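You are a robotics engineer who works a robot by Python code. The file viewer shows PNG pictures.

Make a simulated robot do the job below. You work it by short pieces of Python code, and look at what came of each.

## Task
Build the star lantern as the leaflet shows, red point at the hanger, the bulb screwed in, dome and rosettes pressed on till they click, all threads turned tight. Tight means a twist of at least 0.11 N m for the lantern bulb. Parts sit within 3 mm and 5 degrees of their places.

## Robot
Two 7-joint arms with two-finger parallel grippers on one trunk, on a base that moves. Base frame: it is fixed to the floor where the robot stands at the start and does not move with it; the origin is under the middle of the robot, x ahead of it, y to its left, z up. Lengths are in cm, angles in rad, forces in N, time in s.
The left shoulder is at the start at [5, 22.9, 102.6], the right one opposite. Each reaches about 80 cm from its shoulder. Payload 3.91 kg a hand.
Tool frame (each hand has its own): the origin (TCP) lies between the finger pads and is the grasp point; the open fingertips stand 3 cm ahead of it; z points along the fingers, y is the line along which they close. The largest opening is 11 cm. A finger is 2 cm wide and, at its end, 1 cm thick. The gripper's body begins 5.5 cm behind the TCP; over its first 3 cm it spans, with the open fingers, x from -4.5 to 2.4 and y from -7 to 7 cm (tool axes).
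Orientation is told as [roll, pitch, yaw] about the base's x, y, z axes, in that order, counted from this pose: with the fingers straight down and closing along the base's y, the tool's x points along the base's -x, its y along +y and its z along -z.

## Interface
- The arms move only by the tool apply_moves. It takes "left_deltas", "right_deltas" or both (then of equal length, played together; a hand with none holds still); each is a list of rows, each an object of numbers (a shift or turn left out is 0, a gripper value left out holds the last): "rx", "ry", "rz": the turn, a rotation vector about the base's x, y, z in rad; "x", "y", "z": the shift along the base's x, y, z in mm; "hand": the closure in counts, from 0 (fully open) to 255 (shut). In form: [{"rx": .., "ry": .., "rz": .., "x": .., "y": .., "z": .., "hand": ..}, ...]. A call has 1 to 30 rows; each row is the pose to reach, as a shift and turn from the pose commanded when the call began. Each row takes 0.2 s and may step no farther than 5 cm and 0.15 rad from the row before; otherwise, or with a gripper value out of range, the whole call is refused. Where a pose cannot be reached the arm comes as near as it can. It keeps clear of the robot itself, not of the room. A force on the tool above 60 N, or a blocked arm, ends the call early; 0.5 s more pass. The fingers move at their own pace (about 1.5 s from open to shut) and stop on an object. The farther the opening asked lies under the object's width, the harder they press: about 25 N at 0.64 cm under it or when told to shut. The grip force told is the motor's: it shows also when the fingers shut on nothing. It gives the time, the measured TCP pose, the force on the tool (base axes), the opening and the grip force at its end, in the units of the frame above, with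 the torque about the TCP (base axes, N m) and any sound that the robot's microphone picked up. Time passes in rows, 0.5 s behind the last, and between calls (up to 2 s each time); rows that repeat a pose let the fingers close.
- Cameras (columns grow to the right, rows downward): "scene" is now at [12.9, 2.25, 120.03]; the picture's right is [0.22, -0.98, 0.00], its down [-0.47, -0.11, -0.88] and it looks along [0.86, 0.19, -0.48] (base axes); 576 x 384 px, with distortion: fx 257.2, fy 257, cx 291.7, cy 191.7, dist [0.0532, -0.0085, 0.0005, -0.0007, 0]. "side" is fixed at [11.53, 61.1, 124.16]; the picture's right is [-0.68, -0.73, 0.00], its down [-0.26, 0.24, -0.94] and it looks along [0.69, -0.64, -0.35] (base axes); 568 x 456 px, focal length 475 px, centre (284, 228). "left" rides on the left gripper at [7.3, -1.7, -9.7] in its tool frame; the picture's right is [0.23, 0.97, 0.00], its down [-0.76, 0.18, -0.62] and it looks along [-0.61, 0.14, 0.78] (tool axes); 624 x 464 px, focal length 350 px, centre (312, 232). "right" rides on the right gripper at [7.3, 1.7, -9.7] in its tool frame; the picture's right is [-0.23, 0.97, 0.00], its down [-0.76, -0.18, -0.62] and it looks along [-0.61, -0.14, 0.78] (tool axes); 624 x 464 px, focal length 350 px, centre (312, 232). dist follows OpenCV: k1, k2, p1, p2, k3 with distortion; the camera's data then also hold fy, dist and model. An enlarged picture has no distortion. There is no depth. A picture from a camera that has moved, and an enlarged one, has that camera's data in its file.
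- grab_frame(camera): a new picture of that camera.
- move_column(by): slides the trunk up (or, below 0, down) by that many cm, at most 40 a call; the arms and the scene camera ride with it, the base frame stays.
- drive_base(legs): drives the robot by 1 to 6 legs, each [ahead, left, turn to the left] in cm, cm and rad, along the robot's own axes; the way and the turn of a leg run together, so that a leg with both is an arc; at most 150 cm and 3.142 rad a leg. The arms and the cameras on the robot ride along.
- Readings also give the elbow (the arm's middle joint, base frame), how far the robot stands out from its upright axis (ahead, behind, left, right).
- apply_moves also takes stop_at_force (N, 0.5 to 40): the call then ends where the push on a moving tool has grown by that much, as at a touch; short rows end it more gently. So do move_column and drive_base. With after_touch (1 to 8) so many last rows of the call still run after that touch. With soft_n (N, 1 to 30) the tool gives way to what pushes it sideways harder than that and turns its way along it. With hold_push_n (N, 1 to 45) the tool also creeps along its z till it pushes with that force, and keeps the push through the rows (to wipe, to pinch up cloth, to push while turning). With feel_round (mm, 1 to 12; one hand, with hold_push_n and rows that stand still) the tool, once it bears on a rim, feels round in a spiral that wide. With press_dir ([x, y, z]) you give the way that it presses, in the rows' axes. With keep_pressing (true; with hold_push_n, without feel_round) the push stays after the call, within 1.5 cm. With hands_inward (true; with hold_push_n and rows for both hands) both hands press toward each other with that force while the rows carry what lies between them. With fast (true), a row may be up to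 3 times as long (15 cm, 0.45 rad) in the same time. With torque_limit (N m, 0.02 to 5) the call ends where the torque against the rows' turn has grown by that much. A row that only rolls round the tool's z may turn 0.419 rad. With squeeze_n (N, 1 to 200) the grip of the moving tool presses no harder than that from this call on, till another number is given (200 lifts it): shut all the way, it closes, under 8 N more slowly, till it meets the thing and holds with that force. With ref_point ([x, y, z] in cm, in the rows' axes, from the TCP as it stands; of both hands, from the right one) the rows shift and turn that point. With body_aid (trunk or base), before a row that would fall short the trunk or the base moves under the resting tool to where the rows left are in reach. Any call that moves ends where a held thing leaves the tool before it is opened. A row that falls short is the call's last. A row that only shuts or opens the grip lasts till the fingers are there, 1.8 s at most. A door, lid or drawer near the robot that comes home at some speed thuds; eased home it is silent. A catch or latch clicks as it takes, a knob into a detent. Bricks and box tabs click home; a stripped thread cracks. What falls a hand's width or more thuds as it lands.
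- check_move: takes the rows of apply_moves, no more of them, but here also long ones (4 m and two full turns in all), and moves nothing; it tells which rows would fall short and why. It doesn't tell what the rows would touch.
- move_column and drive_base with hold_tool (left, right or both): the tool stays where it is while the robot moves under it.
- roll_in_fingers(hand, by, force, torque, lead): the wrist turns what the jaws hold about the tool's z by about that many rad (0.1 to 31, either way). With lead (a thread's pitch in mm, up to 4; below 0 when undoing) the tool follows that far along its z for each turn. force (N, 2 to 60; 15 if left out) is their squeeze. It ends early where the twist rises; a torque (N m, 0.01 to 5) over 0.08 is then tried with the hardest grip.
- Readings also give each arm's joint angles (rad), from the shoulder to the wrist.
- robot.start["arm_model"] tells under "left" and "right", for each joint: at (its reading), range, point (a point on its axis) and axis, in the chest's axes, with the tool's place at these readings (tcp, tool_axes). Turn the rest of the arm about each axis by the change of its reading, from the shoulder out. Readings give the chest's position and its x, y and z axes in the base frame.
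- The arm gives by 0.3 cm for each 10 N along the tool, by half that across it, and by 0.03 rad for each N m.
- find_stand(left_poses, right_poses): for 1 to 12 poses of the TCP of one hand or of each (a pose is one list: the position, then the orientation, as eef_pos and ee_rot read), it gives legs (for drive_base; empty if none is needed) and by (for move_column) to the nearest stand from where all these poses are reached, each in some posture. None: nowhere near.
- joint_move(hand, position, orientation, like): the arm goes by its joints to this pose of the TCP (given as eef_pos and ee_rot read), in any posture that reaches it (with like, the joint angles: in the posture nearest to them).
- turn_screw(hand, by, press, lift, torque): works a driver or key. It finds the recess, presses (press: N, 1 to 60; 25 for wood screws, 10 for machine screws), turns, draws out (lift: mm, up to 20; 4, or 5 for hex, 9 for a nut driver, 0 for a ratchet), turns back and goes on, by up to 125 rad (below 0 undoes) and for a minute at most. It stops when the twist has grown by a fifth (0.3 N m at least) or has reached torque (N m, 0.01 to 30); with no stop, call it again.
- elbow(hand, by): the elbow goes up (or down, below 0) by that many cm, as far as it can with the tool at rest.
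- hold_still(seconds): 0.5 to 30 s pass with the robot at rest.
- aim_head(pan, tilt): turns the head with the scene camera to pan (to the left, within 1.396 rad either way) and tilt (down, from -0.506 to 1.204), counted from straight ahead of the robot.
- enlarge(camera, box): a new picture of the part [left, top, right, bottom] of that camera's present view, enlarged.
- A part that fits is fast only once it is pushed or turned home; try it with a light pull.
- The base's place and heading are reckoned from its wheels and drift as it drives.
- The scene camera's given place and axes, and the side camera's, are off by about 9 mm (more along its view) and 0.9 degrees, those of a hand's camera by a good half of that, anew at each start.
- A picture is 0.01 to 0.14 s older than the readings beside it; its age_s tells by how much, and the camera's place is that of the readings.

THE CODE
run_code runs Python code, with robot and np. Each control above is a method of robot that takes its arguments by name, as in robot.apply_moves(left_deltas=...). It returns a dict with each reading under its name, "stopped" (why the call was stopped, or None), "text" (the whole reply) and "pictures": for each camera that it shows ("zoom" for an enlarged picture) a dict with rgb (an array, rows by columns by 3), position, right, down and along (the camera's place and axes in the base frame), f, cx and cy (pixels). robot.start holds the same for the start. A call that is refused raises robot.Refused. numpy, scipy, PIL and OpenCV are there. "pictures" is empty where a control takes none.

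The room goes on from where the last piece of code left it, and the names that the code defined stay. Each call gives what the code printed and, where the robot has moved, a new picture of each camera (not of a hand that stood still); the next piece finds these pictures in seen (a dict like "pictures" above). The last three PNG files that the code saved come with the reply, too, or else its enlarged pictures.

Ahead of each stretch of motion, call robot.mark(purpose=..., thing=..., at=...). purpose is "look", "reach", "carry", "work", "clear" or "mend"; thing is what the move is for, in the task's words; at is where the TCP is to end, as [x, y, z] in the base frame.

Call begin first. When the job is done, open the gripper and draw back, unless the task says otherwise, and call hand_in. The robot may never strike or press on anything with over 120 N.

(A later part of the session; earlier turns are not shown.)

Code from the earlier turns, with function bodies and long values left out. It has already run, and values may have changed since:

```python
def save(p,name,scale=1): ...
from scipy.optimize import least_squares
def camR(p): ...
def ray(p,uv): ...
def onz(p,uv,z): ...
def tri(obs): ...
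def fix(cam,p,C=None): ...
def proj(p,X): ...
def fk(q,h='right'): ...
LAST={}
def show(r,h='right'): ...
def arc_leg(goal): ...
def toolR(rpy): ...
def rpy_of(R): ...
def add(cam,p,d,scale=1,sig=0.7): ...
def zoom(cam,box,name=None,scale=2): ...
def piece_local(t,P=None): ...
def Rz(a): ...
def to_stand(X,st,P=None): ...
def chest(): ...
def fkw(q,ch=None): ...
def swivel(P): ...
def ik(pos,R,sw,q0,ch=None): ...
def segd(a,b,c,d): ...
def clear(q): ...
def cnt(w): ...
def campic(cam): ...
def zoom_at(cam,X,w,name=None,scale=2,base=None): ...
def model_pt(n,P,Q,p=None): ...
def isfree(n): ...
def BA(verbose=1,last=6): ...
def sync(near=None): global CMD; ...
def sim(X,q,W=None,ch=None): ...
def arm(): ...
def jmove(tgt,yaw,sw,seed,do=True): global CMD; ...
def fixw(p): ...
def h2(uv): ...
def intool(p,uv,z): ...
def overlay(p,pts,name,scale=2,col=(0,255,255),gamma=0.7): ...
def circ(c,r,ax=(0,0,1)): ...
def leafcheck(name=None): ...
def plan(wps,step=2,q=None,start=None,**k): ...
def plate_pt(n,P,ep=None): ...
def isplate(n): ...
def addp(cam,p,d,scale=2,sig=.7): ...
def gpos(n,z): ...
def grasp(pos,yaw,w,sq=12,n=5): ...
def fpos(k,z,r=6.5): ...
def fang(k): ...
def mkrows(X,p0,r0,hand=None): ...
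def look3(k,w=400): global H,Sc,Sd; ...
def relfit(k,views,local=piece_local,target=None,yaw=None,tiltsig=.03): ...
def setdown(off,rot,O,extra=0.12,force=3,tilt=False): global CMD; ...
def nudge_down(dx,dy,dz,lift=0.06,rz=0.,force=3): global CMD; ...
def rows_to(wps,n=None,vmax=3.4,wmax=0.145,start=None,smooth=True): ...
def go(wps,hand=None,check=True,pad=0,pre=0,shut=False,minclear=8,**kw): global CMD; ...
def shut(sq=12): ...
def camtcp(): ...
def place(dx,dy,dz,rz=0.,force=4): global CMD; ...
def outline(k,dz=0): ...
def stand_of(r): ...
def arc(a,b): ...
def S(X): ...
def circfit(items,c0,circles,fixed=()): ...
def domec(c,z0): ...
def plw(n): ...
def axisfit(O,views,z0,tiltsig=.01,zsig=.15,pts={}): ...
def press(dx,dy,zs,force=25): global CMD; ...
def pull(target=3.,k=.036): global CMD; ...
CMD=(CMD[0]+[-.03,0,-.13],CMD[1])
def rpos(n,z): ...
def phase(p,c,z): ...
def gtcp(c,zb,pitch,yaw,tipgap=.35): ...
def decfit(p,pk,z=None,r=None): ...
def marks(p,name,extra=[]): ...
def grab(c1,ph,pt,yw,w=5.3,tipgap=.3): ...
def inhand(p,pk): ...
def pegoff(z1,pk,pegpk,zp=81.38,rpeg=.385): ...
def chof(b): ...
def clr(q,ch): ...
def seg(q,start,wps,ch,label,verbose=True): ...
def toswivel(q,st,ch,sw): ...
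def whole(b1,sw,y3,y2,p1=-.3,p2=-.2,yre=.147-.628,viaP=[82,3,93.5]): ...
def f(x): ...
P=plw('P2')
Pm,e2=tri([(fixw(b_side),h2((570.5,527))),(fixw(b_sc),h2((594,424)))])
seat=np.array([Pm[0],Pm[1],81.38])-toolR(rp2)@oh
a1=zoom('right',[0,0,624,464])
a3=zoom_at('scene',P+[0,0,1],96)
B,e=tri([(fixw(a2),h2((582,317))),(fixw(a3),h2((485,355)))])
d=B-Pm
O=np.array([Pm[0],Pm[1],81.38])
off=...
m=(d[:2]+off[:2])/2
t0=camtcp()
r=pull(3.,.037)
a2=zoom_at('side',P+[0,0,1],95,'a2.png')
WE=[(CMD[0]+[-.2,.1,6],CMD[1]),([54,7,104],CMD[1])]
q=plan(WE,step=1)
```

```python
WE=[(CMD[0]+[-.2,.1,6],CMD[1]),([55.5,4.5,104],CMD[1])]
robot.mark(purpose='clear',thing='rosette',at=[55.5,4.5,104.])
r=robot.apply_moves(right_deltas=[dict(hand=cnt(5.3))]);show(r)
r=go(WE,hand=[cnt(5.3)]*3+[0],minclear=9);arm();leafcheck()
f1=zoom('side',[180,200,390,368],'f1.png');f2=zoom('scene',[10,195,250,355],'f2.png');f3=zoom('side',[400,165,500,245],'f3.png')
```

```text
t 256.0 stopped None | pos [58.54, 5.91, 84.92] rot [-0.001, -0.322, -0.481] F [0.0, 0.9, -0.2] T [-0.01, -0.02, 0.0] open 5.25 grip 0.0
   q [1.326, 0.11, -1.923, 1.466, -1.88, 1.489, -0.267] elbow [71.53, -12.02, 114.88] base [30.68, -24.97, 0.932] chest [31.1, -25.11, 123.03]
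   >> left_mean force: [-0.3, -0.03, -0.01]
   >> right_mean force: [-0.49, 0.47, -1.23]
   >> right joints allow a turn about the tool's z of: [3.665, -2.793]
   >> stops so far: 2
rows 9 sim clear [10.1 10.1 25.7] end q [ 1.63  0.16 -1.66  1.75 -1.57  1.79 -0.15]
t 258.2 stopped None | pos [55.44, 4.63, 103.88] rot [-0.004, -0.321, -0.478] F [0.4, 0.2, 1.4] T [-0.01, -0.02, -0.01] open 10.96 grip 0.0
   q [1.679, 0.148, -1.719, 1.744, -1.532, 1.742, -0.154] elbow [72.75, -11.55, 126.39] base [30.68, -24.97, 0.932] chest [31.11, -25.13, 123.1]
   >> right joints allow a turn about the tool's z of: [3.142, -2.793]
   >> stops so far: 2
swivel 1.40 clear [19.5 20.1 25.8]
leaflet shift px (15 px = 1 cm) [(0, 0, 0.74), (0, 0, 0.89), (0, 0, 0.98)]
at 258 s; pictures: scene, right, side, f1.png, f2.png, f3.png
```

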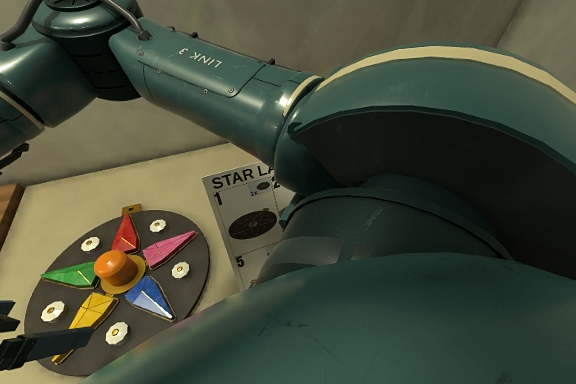

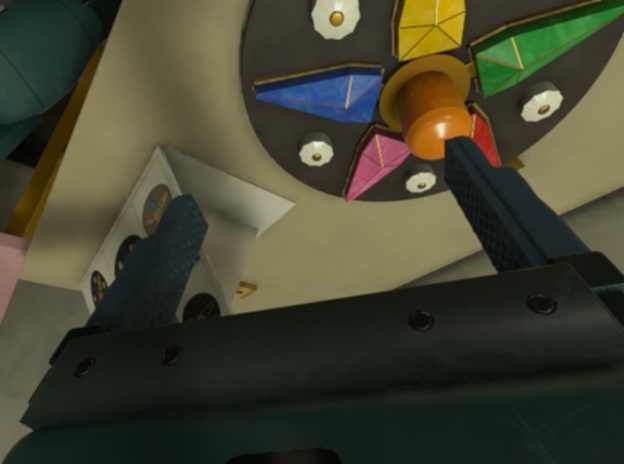

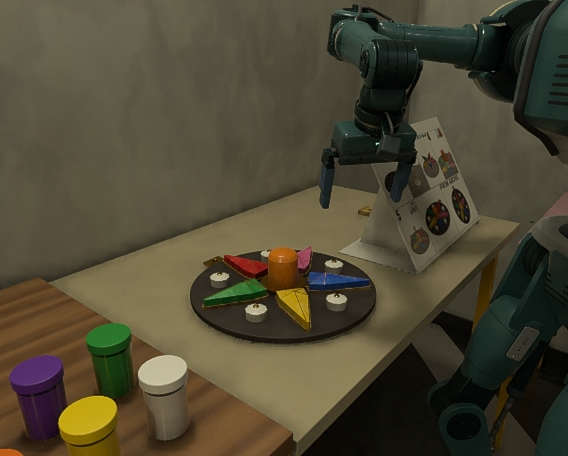

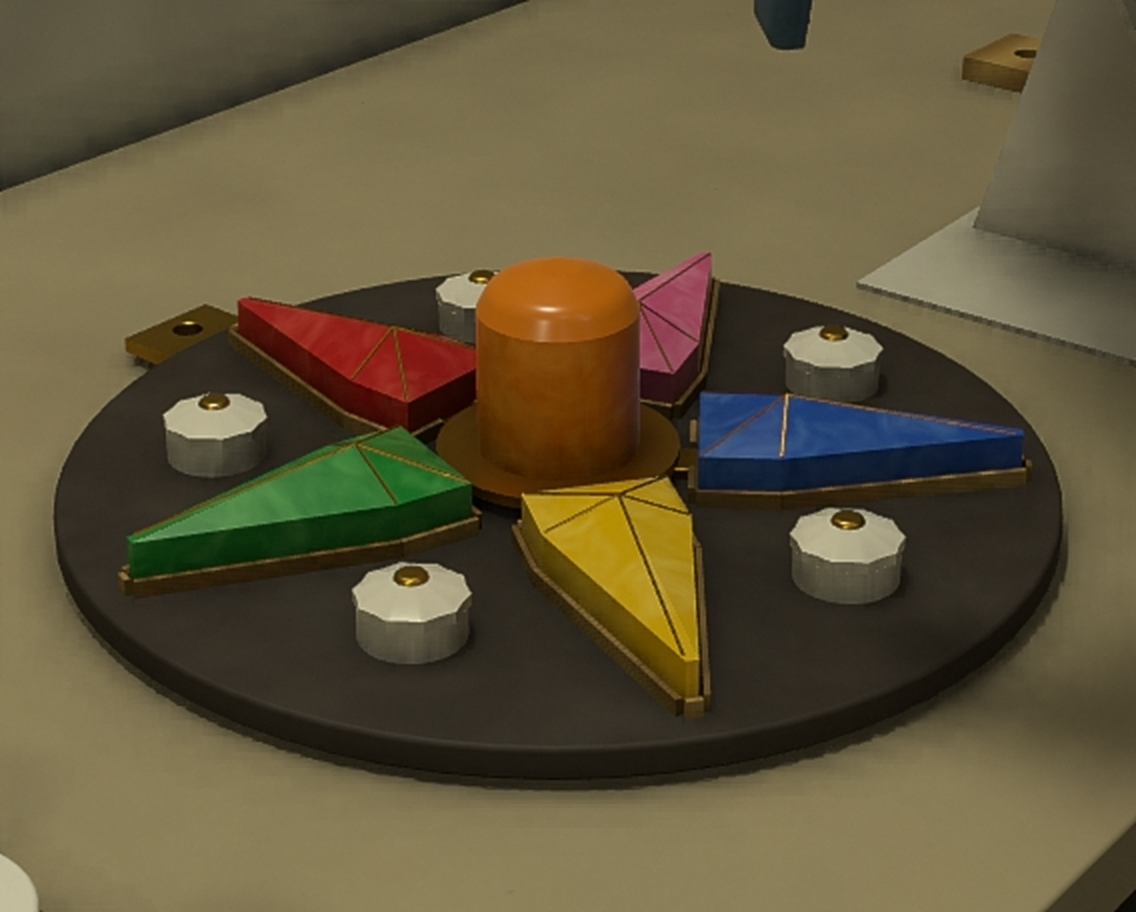

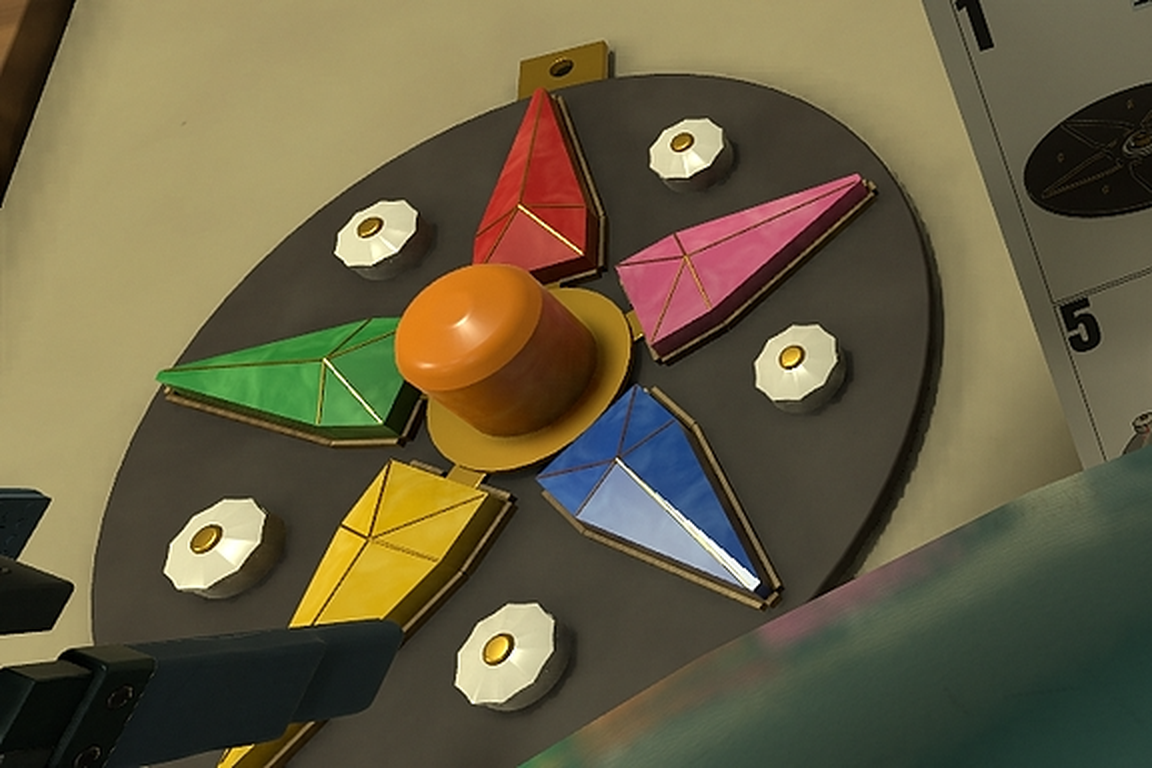

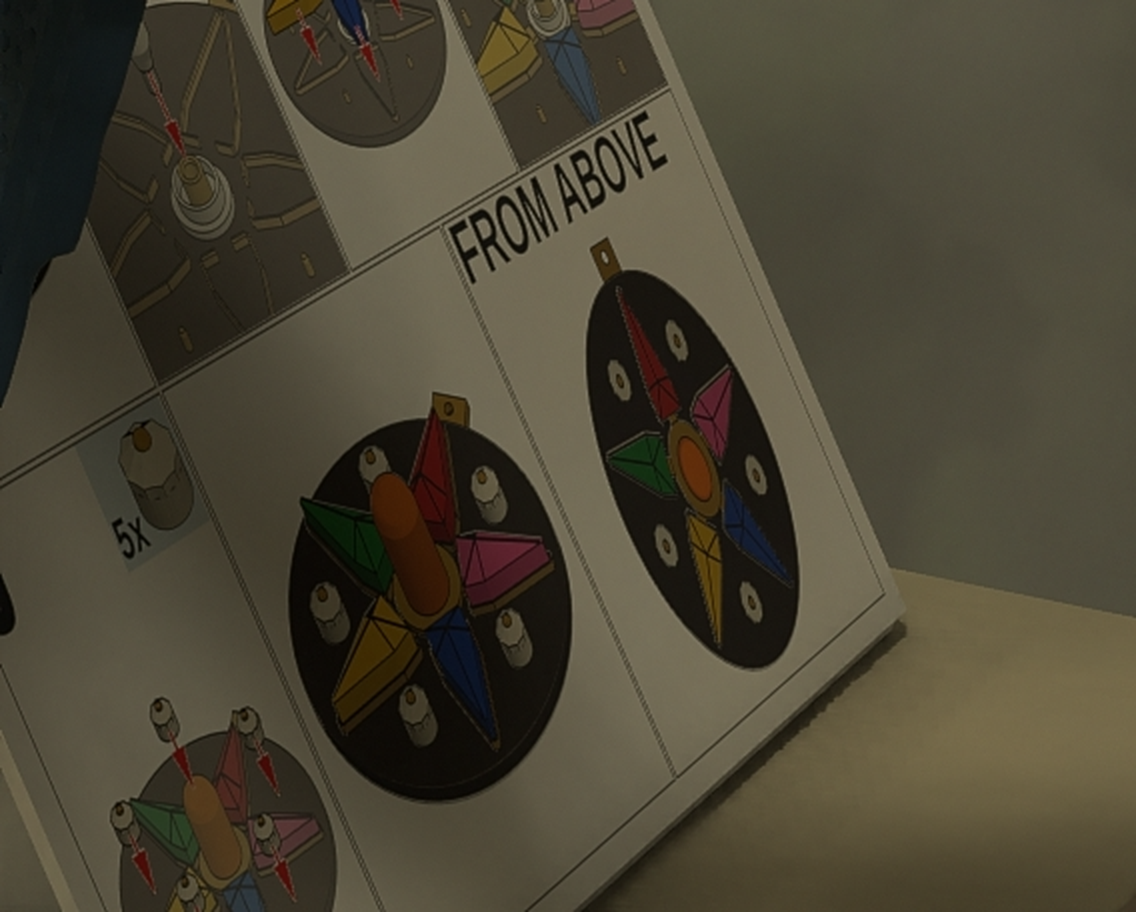

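```python
A,Bc=fixw(f1),fixw(f2)
T=lambda a,b:tri([(A,h2(a)),(Bc,h2(b))])[0]
ref={'T1':((125,575),(169,389)),'T3':((1026,465),(773,597)),'SL1':((402,539),(331,443)),'SR3':((781,496),(586,532))}
X=np.array([T(*v) for v in ref.values()]);M=np.array([plw(n) for n in ref]);C0=fpos(0,81.85,0)
s=least_squares(lambda x:((M-C0)@Rz(x[3]).T+C0+x[:3]-X).ravel(),np.zeros(4));print('plate shift',s.x,'rms',s.fun.std())
mv=lambda Y:(Y-C0)@Rz(s.x[3]).T+C0+s.x[:3]
for n,v in{'P0':((213,402),(369,227)),'P1':((410,576),(206,538)),'P2':((847,520),(498,648)),'P3':((833,333),(792,356)),'P4':((482,277),(682,142))}.items(): print('rosette',n,(T(*v)-mv(plw(n)+[0,0,1.12])).round(2))
for n,v in{'A0':((395,328),(520,206)),'A1':((360,445),(325,359)),'A2':((622,496),(369,539)),'A3':((786,394),(618,459))}.items(): print('point',n,(T(*v)-mv(plw(n))).round(2))
Y=mv(plw('A4'));print('point A4',(onz(Bc,h2((687,255)),Y[2])-Y).round(2))
```

```text
plate shift [-0.012  0.066  0.017 -0.003] rms 0.05747464852936468
rosette P0 [ 0.04 -0.01  0.01]
rosette P1 [ 0.08  0.05 -0.02]
rosette P2 [ 0.02  0.06 -0.03]
rosette P3 [-0.02 -0.02 -0.01]
rosette P4 [-0.03 -0.05  0.01]
point A0 [-0.09 -0.15 -0.09]
point A1 [-0.01 -0.14 -0.04]
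point A2 [-0.05 -0.   -0.07]
point A3 [ 0.01  0.05 -0.07]
point A4 [-0.06 -0.03  0.  ]
at 258 s; pictures: none, as the robot has not moved
```

Request:
hand_in()

```text
Handed in.
```

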